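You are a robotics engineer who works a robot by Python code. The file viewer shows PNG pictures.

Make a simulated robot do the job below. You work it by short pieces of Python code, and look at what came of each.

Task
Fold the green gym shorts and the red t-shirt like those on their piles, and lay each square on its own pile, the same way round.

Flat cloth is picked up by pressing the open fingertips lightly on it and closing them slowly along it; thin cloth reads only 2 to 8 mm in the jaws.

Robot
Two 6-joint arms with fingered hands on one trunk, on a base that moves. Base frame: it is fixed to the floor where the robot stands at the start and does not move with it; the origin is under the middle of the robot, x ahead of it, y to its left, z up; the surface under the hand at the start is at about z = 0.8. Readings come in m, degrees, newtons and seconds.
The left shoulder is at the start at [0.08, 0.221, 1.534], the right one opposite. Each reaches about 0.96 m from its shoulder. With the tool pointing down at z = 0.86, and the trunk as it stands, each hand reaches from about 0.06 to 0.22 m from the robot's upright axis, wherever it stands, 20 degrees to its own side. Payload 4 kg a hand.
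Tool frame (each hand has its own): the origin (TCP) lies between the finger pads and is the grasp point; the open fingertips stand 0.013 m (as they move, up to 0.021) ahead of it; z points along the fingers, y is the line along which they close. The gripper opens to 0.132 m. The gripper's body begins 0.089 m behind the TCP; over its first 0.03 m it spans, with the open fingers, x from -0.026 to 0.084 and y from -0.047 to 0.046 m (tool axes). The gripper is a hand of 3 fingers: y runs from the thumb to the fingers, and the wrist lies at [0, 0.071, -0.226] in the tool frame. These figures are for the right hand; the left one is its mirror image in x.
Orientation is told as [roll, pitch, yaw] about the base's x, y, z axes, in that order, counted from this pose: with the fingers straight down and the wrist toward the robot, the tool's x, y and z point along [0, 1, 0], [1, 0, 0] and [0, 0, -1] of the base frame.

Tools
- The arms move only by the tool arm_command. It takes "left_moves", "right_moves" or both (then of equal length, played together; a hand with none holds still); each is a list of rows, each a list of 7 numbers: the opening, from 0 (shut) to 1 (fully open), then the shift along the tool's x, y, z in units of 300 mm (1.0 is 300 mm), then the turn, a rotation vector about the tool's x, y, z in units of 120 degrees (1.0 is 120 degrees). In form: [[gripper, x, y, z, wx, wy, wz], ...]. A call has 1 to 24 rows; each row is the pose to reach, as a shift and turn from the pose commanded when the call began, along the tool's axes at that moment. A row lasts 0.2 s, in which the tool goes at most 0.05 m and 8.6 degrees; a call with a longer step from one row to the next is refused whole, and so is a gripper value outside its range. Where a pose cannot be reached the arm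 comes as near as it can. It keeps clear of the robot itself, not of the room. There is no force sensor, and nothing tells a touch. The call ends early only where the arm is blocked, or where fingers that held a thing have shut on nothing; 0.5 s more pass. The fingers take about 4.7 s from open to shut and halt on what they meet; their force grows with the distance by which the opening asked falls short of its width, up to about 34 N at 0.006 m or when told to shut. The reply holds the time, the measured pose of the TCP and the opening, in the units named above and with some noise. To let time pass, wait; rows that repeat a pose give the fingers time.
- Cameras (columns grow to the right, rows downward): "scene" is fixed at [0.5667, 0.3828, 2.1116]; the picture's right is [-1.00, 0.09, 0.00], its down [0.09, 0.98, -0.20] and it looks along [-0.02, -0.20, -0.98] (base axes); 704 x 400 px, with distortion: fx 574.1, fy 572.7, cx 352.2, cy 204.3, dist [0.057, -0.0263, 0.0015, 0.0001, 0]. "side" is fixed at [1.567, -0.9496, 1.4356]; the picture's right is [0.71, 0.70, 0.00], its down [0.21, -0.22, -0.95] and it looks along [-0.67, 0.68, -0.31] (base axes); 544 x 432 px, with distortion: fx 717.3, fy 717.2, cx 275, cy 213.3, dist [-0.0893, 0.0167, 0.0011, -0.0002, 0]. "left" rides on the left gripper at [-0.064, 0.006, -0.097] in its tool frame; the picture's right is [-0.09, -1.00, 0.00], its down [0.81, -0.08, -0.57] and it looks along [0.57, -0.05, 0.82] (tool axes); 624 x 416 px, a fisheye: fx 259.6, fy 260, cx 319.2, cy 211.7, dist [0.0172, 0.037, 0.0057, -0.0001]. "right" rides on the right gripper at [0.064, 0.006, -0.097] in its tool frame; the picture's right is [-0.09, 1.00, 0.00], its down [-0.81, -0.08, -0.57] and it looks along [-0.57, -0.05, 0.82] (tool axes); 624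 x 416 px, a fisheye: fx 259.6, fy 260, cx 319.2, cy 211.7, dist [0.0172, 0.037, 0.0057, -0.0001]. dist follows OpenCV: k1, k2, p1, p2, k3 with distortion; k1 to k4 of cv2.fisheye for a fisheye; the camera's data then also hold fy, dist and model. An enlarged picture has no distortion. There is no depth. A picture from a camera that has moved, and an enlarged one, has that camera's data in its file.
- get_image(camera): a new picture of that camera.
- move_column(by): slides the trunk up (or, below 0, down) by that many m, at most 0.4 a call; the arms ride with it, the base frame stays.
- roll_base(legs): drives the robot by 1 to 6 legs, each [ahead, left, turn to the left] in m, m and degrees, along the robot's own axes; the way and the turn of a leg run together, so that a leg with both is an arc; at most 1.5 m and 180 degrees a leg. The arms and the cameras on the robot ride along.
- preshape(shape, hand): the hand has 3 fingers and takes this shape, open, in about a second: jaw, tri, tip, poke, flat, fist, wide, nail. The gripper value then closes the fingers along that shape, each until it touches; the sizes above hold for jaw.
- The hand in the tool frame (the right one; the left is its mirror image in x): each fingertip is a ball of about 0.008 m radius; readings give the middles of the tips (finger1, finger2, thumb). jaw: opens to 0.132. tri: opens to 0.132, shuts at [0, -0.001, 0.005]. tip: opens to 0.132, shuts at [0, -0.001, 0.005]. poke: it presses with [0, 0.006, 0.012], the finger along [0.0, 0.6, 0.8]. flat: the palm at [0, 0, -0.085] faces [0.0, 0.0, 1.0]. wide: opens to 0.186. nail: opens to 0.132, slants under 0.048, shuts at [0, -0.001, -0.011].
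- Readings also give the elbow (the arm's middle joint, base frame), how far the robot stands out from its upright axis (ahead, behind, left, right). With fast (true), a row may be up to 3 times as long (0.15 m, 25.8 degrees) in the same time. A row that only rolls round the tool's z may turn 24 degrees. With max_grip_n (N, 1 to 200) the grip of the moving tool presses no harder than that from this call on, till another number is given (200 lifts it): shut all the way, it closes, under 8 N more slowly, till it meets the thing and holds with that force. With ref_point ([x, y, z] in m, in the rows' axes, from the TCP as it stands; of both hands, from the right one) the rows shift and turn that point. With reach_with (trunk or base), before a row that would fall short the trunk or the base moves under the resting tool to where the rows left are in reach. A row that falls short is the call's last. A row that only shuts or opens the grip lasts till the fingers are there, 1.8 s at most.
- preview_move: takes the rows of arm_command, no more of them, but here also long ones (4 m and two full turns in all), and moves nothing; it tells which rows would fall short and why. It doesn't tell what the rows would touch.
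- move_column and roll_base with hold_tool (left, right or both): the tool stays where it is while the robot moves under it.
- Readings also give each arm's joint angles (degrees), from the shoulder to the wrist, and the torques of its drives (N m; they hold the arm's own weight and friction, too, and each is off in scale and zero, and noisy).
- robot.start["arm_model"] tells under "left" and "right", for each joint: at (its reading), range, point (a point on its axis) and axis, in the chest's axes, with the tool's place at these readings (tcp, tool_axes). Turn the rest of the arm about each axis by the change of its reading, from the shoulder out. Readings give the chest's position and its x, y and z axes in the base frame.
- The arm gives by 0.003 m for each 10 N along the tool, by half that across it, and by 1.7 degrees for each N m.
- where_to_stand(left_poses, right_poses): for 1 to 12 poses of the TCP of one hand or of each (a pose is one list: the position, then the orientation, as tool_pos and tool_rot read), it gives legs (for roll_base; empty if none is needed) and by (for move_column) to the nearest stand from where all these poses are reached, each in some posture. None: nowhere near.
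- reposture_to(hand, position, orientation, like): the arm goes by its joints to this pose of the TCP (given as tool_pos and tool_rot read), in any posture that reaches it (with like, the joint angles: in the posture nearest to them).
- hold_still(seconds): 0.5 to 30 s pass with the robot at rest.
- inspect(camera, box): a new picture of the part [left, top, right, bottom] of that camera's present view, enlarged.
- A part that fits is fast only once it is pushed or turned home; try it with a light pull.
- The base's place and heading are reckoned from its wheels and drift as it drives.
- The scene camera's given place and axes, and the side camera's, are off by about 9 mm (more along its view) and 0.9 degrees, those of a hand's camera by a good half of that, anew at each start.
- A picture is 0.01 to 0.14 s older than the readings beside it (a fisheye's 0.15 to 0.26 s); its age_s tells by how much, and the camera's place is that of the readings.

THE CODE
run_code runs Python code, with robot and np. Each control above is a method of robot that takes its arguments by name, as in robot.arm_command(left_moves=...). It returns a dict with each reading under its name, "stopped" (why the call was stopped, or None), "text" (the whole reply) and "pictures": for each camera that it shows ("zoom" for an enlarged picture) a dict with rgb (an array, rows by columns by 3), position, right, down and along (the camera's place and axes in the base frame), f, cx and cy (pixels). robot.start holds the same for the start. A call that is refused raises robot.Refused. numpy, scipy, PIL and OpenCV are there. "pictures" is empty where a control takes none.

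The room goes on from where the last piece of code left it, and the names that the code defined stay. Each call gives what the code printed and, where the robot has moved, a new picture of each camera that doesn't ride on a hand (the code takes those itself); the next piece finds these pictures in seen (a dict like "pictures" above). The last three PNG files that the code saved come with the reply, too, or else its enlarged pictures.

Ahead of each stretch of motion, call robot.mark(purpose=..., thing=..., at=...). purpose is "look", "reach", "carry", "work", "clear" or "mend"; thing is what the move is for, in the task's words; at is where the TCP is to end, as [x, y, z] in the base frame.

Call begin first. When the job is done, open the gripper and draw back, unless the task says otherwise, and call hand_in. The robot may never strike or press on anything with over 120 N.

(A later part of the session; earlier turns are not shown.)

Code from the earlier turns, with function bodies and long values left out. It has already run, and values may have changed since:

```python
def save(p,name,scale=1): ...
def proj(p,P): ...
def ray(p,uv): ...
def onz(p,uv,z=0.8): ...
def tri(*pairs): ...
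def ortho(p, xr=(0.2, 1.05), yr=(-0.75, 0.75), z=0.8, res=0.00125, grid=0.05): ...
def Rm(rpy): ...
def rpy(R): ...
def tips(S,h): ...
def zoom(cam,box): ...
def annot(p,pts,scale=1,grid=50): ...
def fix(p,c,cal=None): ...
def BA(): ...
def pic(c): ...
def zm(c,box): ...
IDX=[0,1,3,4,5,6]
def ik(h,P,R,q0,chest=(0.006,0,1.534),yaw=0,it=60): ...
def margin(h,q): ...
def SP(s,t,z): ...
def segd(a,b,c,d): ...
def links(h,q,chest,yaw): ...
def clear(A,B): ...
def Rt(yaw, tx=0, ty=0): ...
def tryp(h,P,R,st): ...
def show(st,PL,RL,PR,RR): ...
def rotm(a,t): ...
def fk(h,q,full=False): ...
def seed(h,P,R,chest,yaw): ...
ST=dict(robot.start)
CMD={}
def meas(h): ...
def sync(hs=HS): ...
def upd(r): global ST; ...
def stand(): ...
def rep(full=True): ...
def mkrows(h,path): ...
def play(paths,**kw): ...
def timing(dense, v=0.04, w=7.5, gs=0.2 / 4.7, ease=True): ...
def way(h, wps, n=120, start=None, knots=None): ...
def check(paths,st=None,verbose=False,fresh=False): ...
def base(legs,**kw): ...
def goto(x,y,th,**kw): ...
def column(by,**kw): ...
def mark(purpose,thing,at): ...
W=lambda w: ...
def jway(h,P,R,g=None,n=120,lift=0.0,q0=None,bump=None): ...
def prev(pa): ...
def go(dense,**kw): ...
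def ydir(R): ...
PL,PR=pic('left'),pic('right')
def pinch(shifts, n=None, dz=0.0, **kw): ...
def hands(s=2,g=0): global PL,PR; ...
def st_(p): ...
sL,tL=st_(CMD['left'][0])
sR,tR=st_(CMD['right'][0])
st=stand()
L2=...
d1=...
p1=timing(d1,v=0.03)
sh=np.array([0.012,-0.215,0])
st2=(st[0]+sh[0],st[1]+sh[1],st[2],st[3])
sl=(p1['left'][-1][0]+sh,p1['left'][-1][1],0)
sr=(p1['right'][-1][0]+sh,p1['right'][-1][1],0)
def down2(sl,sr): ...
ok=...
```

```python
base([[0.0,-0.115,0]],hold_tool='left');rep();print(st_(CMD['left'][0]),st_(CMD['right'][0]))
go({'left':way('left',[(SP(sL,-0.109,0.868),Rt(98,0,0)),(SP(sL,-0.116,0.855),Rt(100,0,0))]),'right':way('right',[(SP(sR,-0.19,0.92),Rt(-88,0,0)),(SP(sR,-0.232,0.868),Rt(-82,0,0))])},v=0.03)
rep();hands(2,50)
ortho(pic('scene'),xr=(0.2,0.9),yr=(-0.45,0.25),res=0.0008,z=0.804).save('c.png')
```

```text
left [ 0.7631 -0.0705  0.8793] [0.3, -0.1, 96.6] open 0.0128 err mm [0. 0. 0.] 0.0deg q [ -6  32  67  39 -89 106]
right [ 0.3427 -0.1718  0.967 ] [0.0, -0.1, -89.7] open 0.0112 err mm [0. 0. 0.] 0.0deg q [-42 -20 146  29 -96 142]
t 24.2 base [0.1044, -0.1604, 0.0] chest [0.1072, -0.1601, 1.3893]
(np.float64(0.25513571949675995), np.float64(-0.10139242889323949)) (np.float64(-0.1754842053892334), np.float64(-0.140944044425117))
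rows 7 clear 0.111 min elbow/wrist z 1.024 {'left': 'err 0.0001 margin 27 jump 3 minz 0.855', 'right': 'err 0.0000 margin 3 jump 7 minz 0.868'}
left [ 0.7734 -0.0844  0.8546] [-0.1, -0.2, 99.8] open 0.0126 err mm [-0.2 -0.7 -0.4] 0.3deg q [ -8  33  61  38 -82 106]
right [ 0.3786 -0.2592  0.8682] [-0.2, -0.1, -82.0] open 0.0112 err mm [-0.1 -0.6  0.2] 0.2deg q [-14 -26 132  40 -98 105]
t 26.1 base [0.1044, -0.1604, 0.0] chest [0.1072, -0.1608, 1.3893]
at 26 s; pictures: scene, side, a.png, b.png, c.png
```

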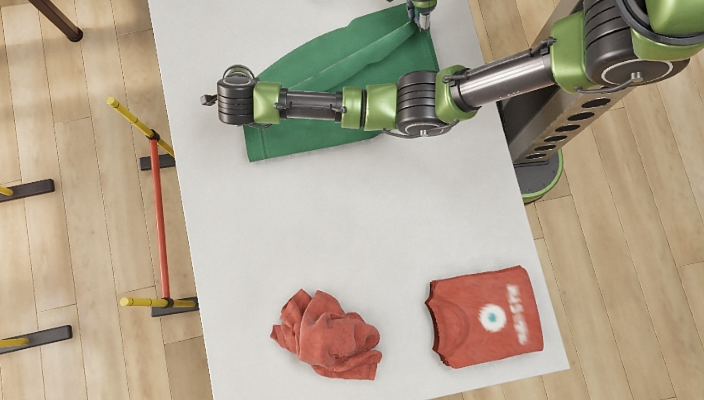

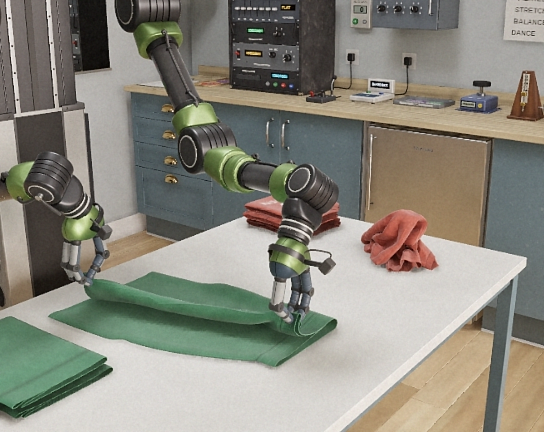

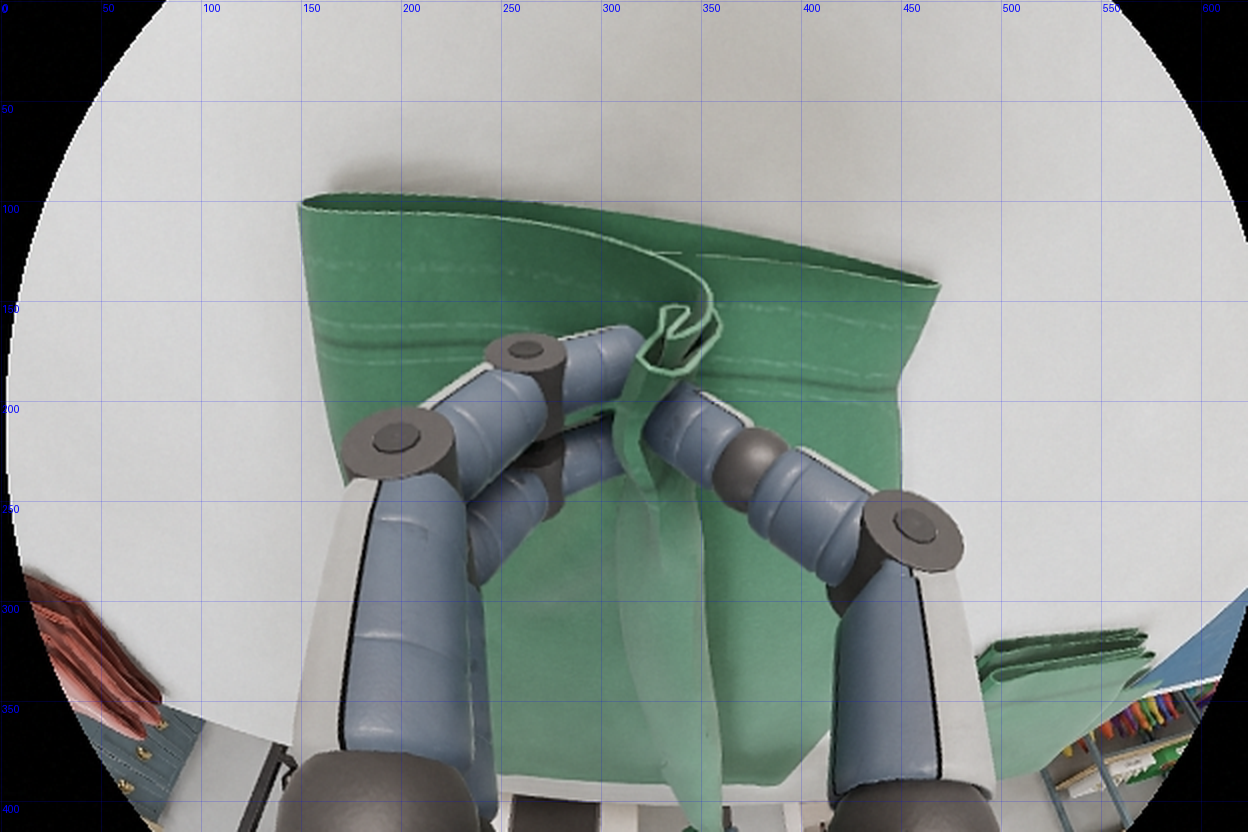

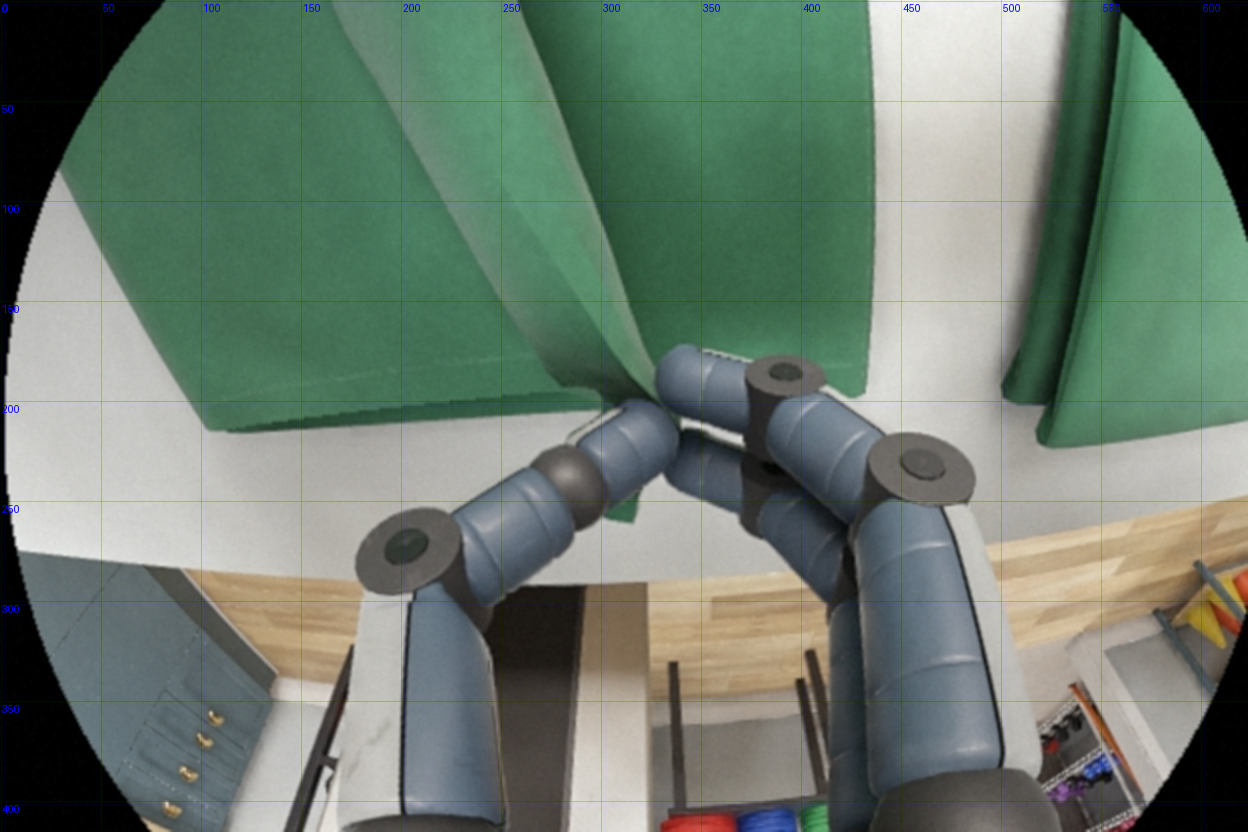

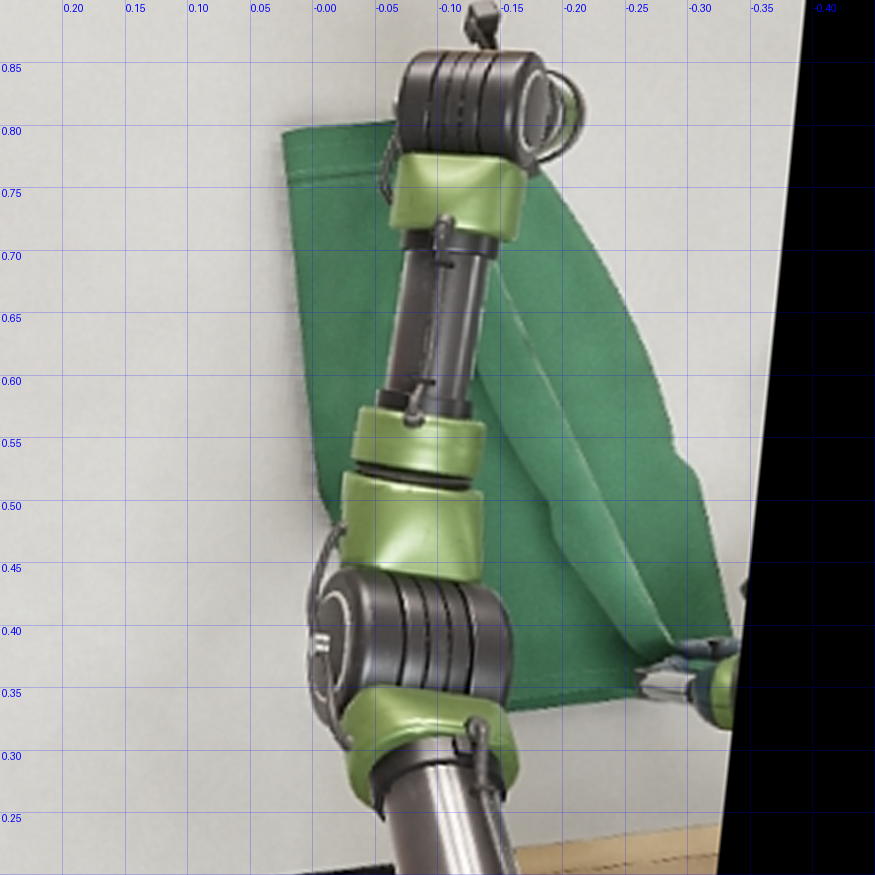

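```python
print('RW by left cam',onz(PL,(469,142),0.806),'fold',onz(PL,(149,102),0.812),onz(PL,(149,102),0.82))
print('RI',onz(PR,(112,215),0.803),'top inner',onz(PR,(103,214),0.808),'RO',onz(PR,(431,196),0.805))
print('pile near corners',onz(PR,(502,199),0.808),onz(PR,(519,222),0.826))
Zs=zm('side',[230,280,350,375]);annot(Zs,list(tips(ST,'left')),2).save('a.png')
Zt=zm('side',[30,230,170,340]);annot(Zt,list(tips(ST,'right')),2).save('b.png')
```

```text
RW by left cam [ 0.81547244 -0.16703886  0.806     ] fold [0.79015007 0.03208883 0.812     ] [0.79272021 0.02682018 0.82      ]
RI [ 0.32303993 -0.06437641  0.803     ] top inner [ 0.32747913 -0.05881451  0.808     ] RO [ 0.35614638 -0.34273882  0.805     ]
pile near corners [ 0.35980812 -0.41007848  0.808     ] [ 0.34973345 -0.42228567  0.826     ]
at 26 s; pictures: a.png, b.png
```

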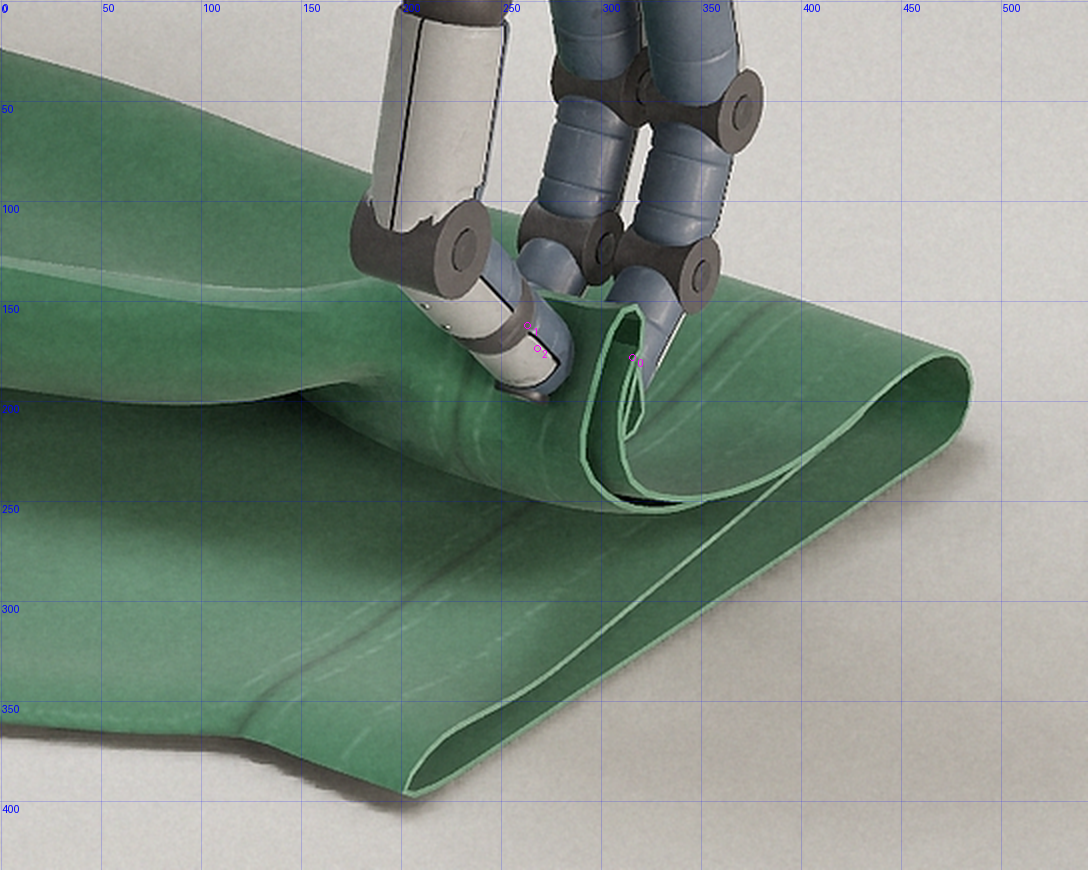

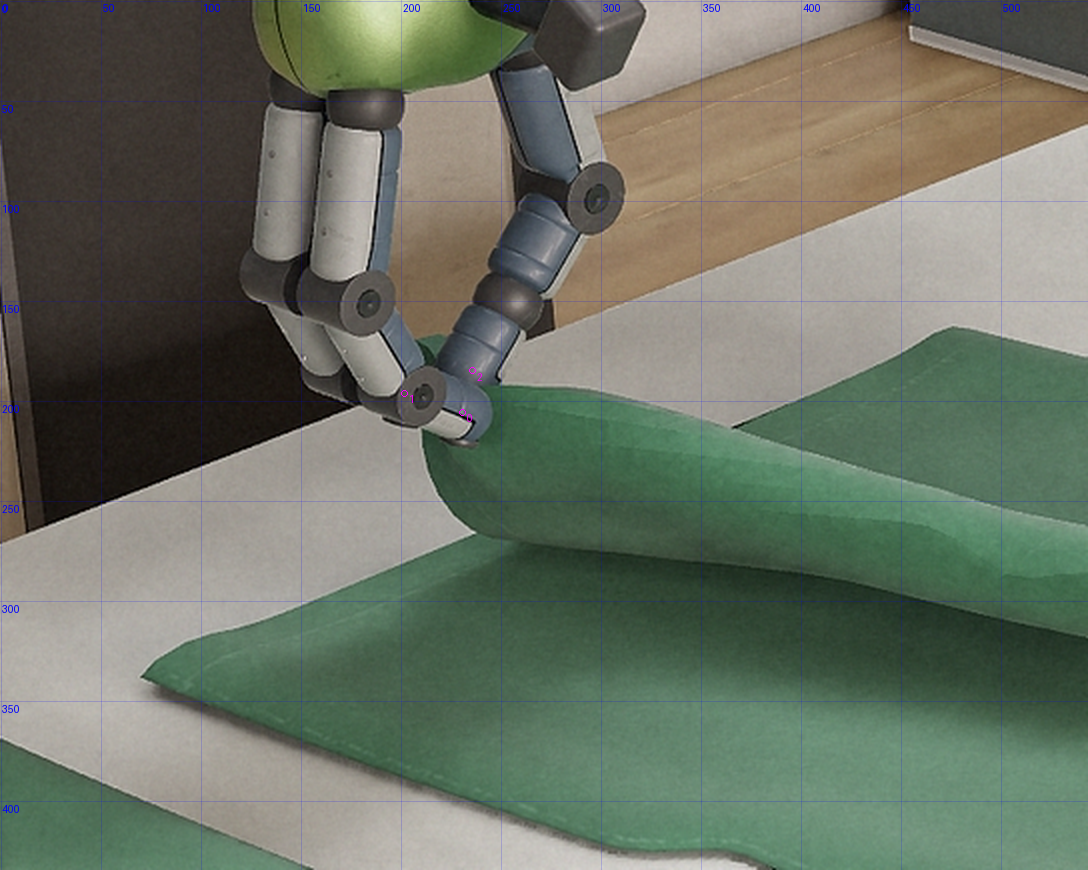

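```python
go({'left':way('left',[(SP(sL-0.002,-0.13,0.838),)]),'right':way('right',[(SP(sR-0.002,-0.252,0.838),)])},v=0.02)
mark('clear','green gym shorts',SP(sL,-0.155,0.842))
go({'left':way('left',[(SP(sL-0.002,-0.137,0.838),None,W(0.02)),(SP(sL-0.002,-0.158,0.842),None,W(0.05))]),'right':way('right',[(SP(sR-0.002,-0.259,0.838),None,W(0.02)),(SP(sR-0.002,-0.28,0.842),None,W(0.05))])},v=0.02,gs=W(0.007),ease=False)
rep();hands(2,0)
```

```text
rows 2 clear 0.214 min elbow/wrist z 1.036 {'left': 'err 0.0000 margin 35 jump 4 minz 0.838', 'right': 'err 0.0000 margin 17 jump 4 minz 0.838'}
rows 8 clear 0.227 min elbow/wrist z 1.036 {'left': 'err 0.0001 margin 37 jump 2 minz 0.838', 'right': 'err 0.0001 margin 12 jump 2 minz 0.838'}
left [ 0.7778 -0.126   0.8419] [-0.1, -0.2, 99.8] open 0.0498 err mm [ 0.1 -0.4 -0.1] 0.3deg q [-12  36  54  38 -76 106]
right [ 0.384  -0.307   0.8415] [0.2, 0.0, -82.0] open 0.0494 err mm [ 0.4 -0.6 -0.5] 0.2deg q [  -1  -27  128   41 -103   92]
t 29.7 base [0.1044, -0.1604, 0.0] chest [0.1072, -0.161, 1.3893]
at 30 s; pictures: scene, side, a.png, b.png
```

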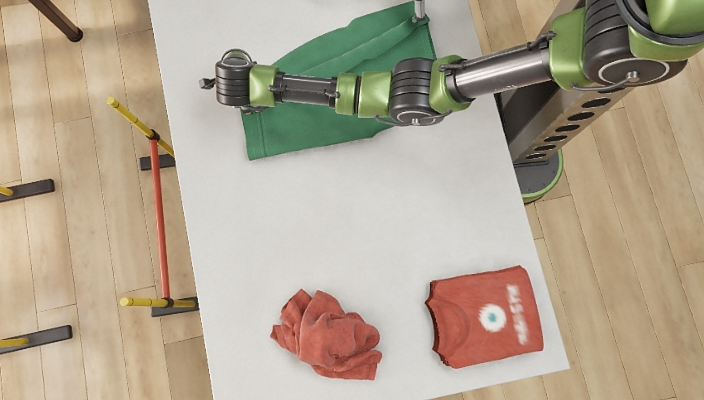

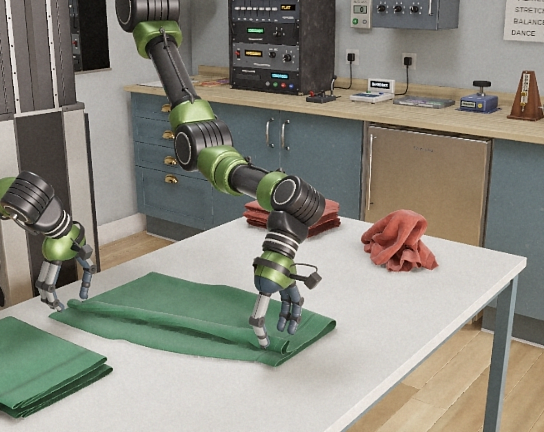

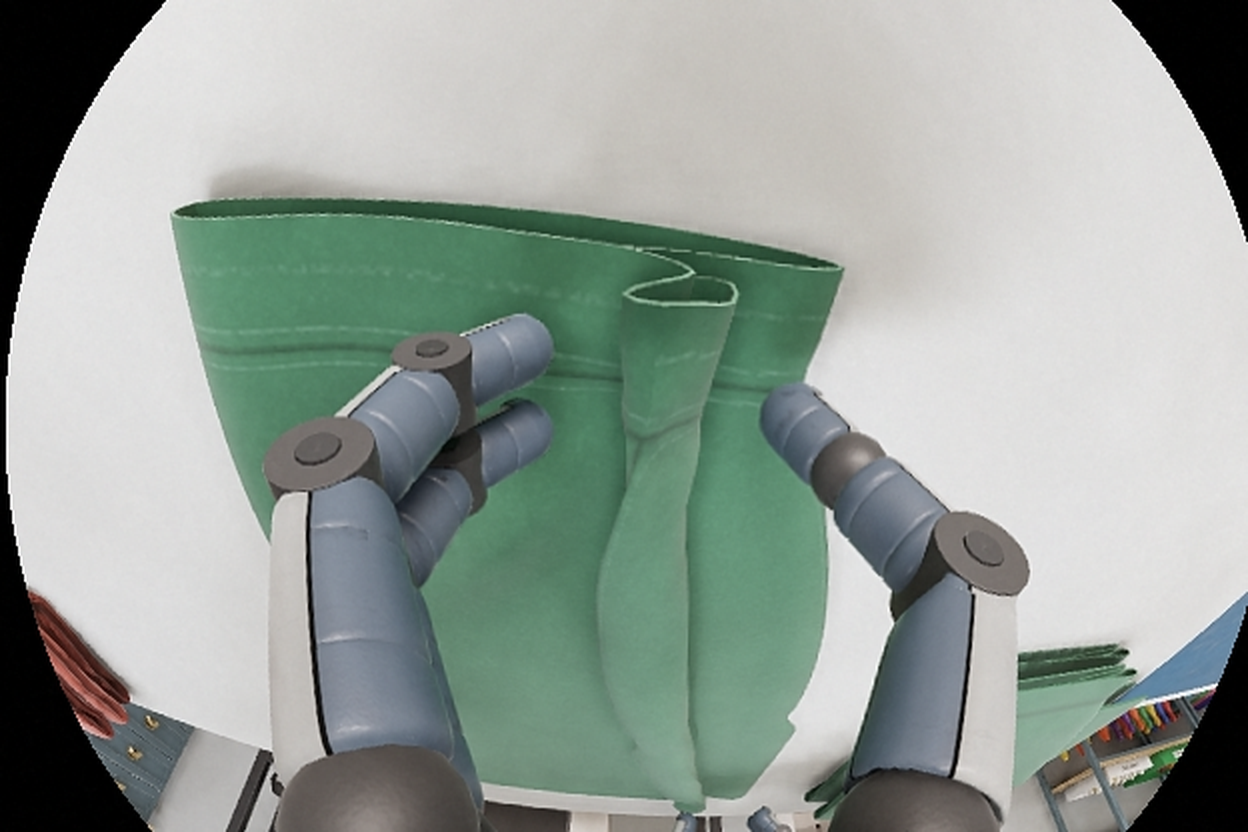

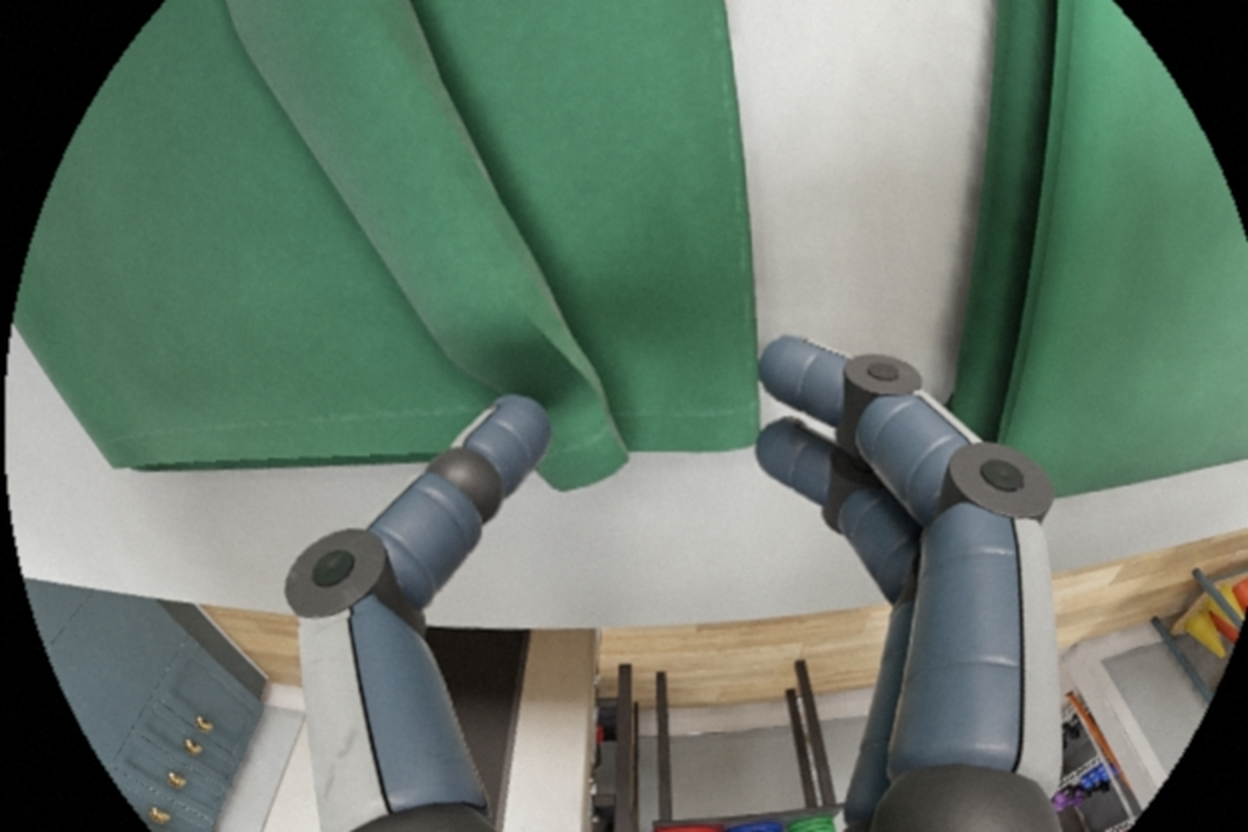

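```python
def sz(p): return np.round([*st_(p),p[2]],3)
for uv,z in [((312,148),.83),((368,146),.832),((346,136),.815),((313,215),.82),((352,205),.825),((300,290),.812),((344,290),.82),((318,360),.812),((346,360),.82),((421,134),.806),((413,290),.805)]: print('L',uv,sz(onz(PL,uv,z)))
for uv,z in [((280,245),.82),((314,229),.812),((225,178),.812),((285,165),.82),((120,25),.812),((215,25),.82),((378,222),.805)]: print('R',uv,sz(onz(PR,uv,z)))
annot(zm('side',[40,260,340,380]),None,2.5,0).save('a.png')
```

```text
L (312, 148) [ 0.284 -0.146  0.83 ]
L (368, 146) [ 0.289 -0.17   0.832]
L (346, 136) [ 0.287 -0.162  0.815]
L (313, 215) [ 0.24  -0.151  0.82 ]
L (352, 205) [ 0.253 -0.171  0.825]
L (300, 290) [ 0.16  -0.149  0.812]
L (344, 290) [ 0.175 -0.181  0.82 ]
L (318, 360) [ 0.022 -0.181  0.812]
L (346, 360) [ 0.043 -0.21   0.82 ]
L (421, 134) [ 0.293 -0.205  0.806]
L (413, 290) [ 0.159 -0.248  0.805]
R (280, 245) [-0.188 -0.25   0.82 ]
R (314, 229) [-0.184 -0.272  0.812]
R (225, 178) [-0.143 -0.225  0.812]
R (285, 165) [-0.136 -0.262  0.82 ]
R (120, 25) [-0.049 -0.188  0.812]
R (215, 25) [-0.065 -0.241  0.82 ]
R (378, 222) [-0.188 -0.313  0.805]
at 30 s; pictures: a.png
```

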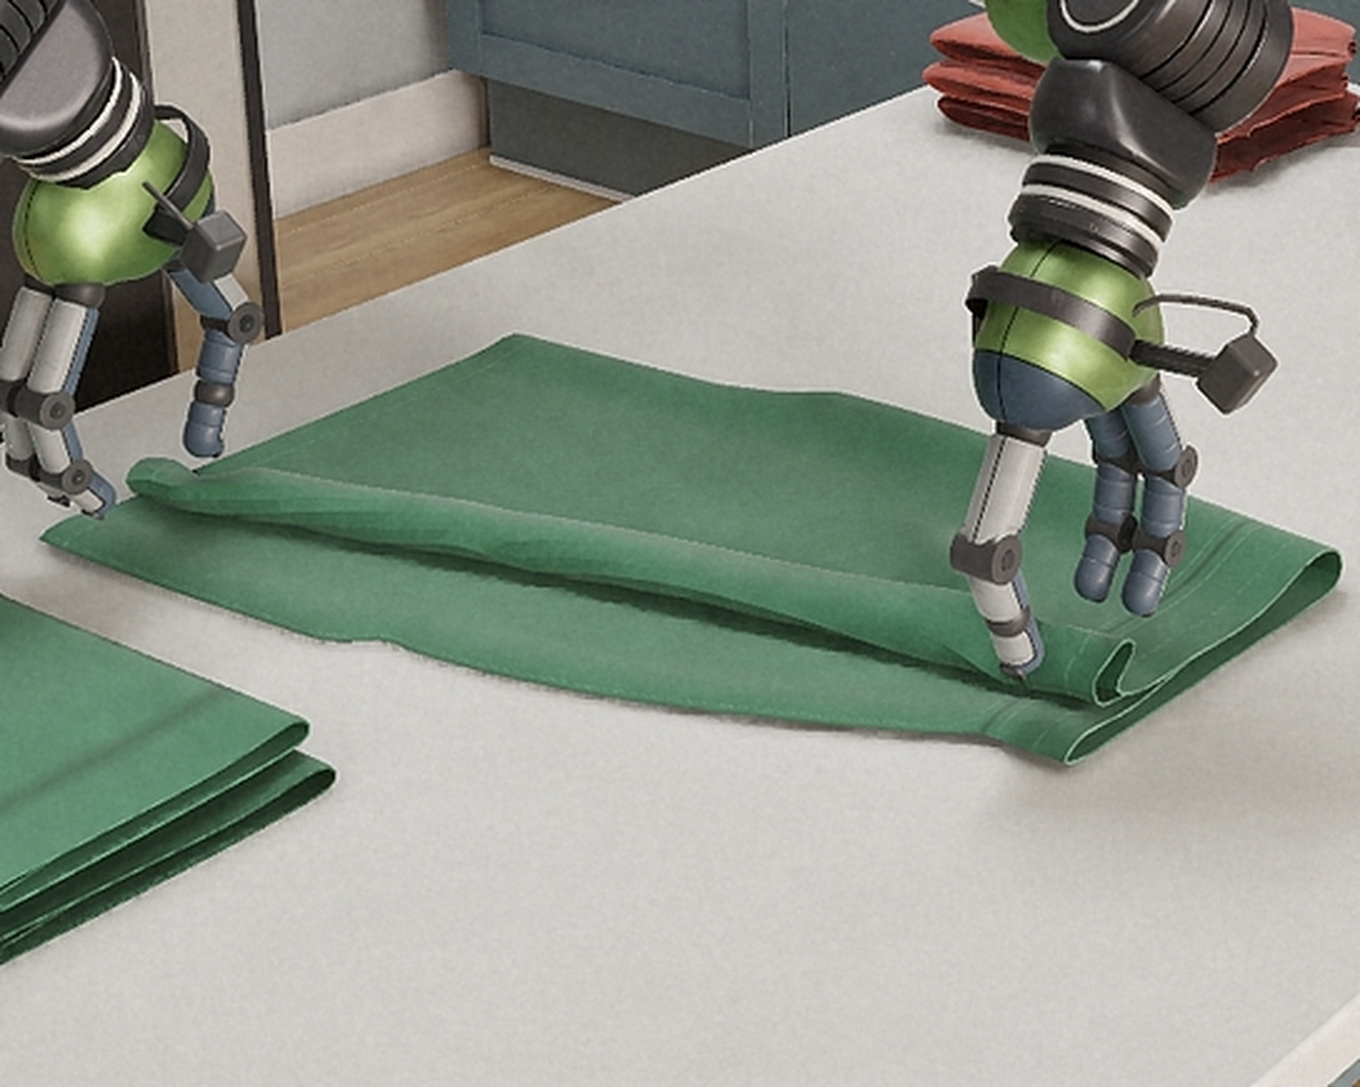

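```python
mark('mend','green gym shorts',SP(0.21,-0.27,0.835))
o=0.033
go({'left':way('left',[(SP(0.255,-0.122-o,0.835),),(SP(0.245,-0.128-o,0.8235),),(SP(0.225,-0.185-o,0.8235),),(SP(0.205,-0.24-o,0.828),)],knots=[0,1,2,4,6]),
    'right':way('right',[(SP(-0.155,-0.212-o,0.84),),(SP(-0.152,-0.212-o,0.8235),),(SP(-0.138,-0.26-o,0.8235),),(SP(-0.122,-0.305-o,0.83),)],knots=[0,1,2,4,6])},v=0.014)
rep();hands(2,0)
annot(zm('side',[20,250,340,380]),None,2.5,0).save('c.png')
```

```text
rows 14 clear 0.207 min elbow/wrist z 1.023 {'left': 'err 0.0002 margin 39 jump 2 minz 0.824', 'right': 'err 0.0002 margin 4 jump 4 minz 0.824'}
left [ 0.7382 -0.248   0.8283] [-0.1, -0.1, 99.8] open 0.0502 err mm [-0.1 -0.5  0.3] 0.2deg q [-24  36  52  35 -67 116]
right [ 0.4244 -0.359   0.8305] [0.2, 0.0, -82.0] open 0.0492 err mm [0.3 0.1 0.5] 0.2deg q [  11  -20  122   41 -111   83]
t 33.1 base [0.1044, -0.1604, 0.0] chest [0.1071, -0.1611, 1.3893]
at 33 s; pictures: scene, side, a.png, b.png, c.png
```

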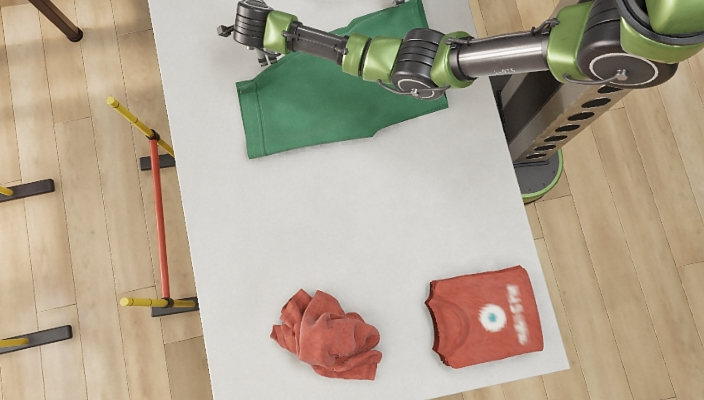

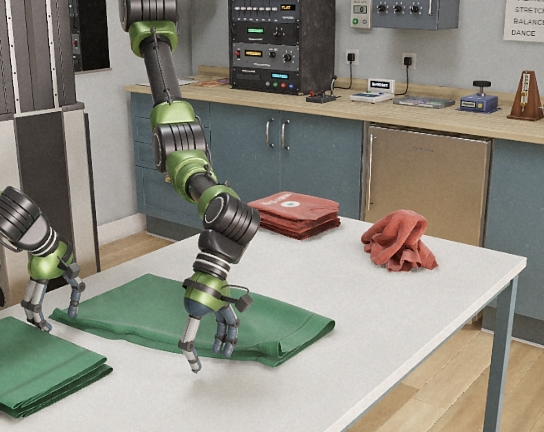

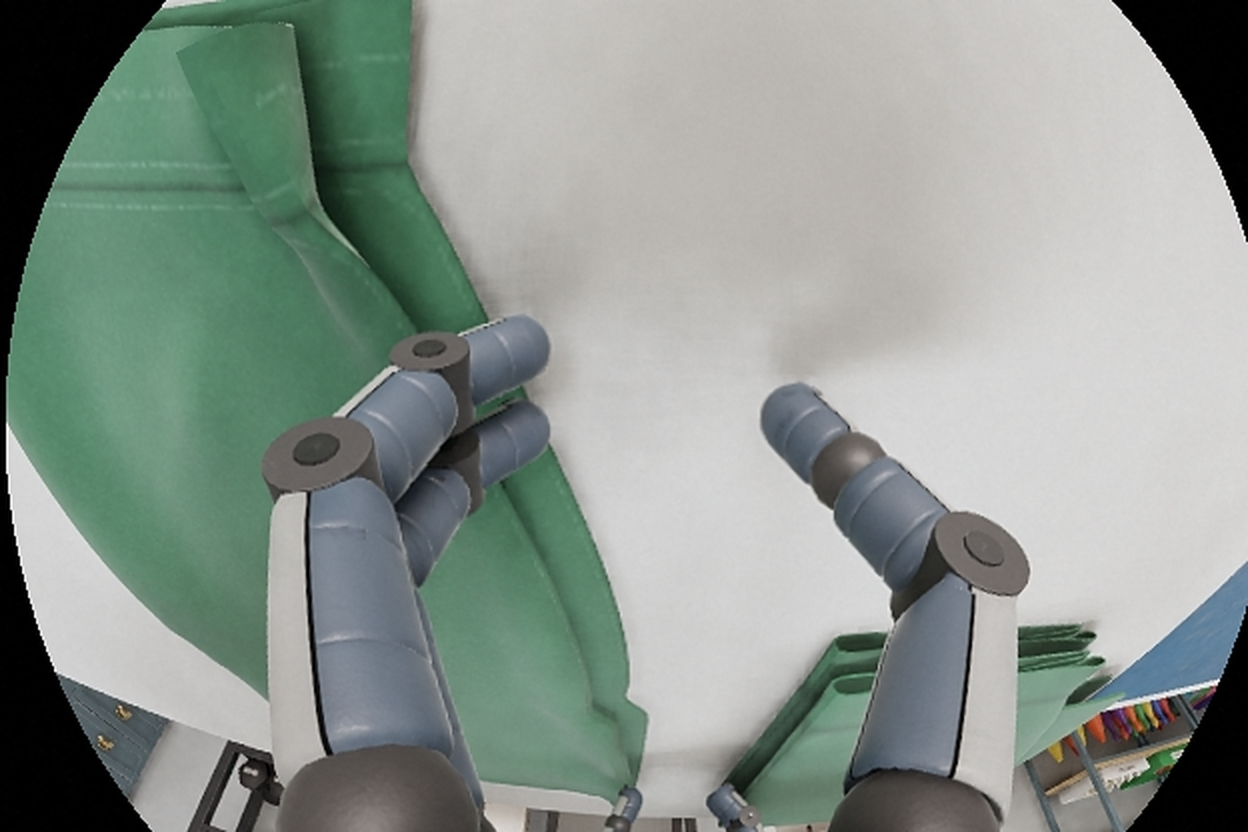

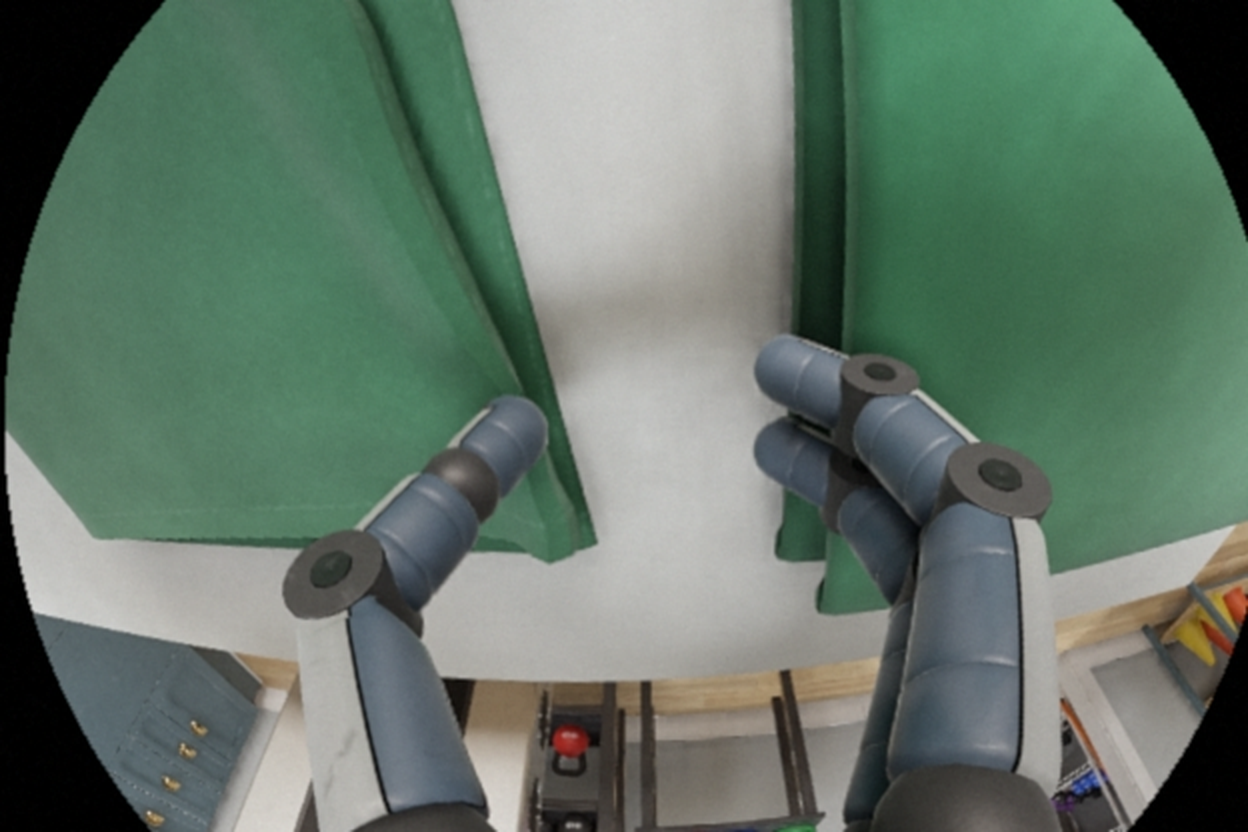

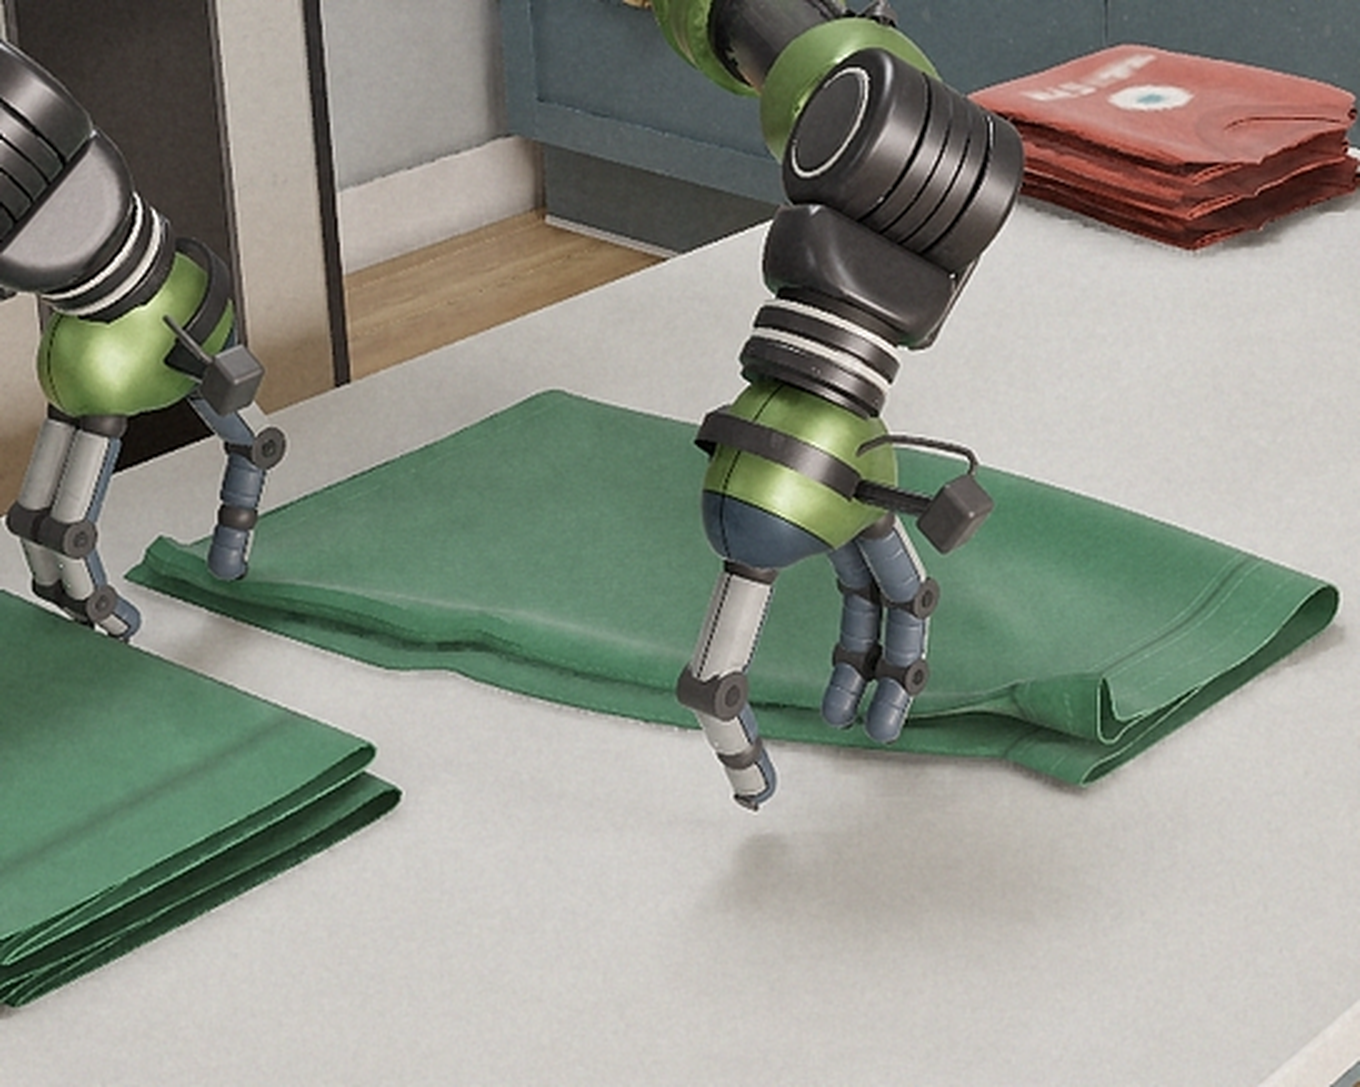

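```python
for uv,z in [((89,26),.832),((147,12),.82),((137,112),.818),((158,103),.82),((205,0),.806),((204,82),.805),((252,242),.812),((277,235),.805),((297,352),.81),((314,347),.805)]: print('L',uv,sz(onz(PL,uv,z)))
for uv,z in [((175,0),.812),((226,0),.805),((260,195),.812),((272,190),.805),((276,281),.812),((298,272),.805),((48,269),.808)]: print('R',uv,sz(onz(PR,uv,z)))
ortho(pic('scene'),xr=(0.25,0.9),yr=(-0.4,0.1),res=0.0007,z=0.808).save('a.png')
ortho(PR,xr=(0.28,0.68),yr=(-0.75,-0.25),res=0.0006,z=0.826).save('b.png')
ortho(pic('side'),xr=(0.25,0.9),yr=(-0.65,0.1),res=0.0007,z=0.826).save('c.png')
```

```text
L (89, 26) [ 0.281 -0.167  0.832]
L (147, 12) [ 0.285 -0.187  0.82 ]
L (137, 112) [ 0.241 -0.175  0.818]
L (158, 103) [ 0.245 -0.189  0.82 ]
L (205, 0) [ 0.29  -0.207  0.806]
L (204, 82) [ 0.252 -0.206  0.805]
L (252, 242) [ 0.163 -0.231  0.812]
L (277, 235) [ 0.165 -0.246  0.805]
L (297, 352) [ 0.01  -0.268  0.81 ]
L (314, 347) [ 0.015 -0.285  0.805]
R (175, 0) [-0.018 -0.284  0.812]
R (226, 0) [-0.022 -0.304  0.805]
R (260, 195) [-0.117 -0.304  0.812]
R (272, 190) [-0.119 -0.309  0.805]
R (276, 281) [-0.185 -0.299  0.812]
R (298, 272) [-0.185 -0.314  0.805]
R (48, 269) [-0.179 -0.043  0.808]
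at 33 s; pictures: a.png, b.png, c.png
```

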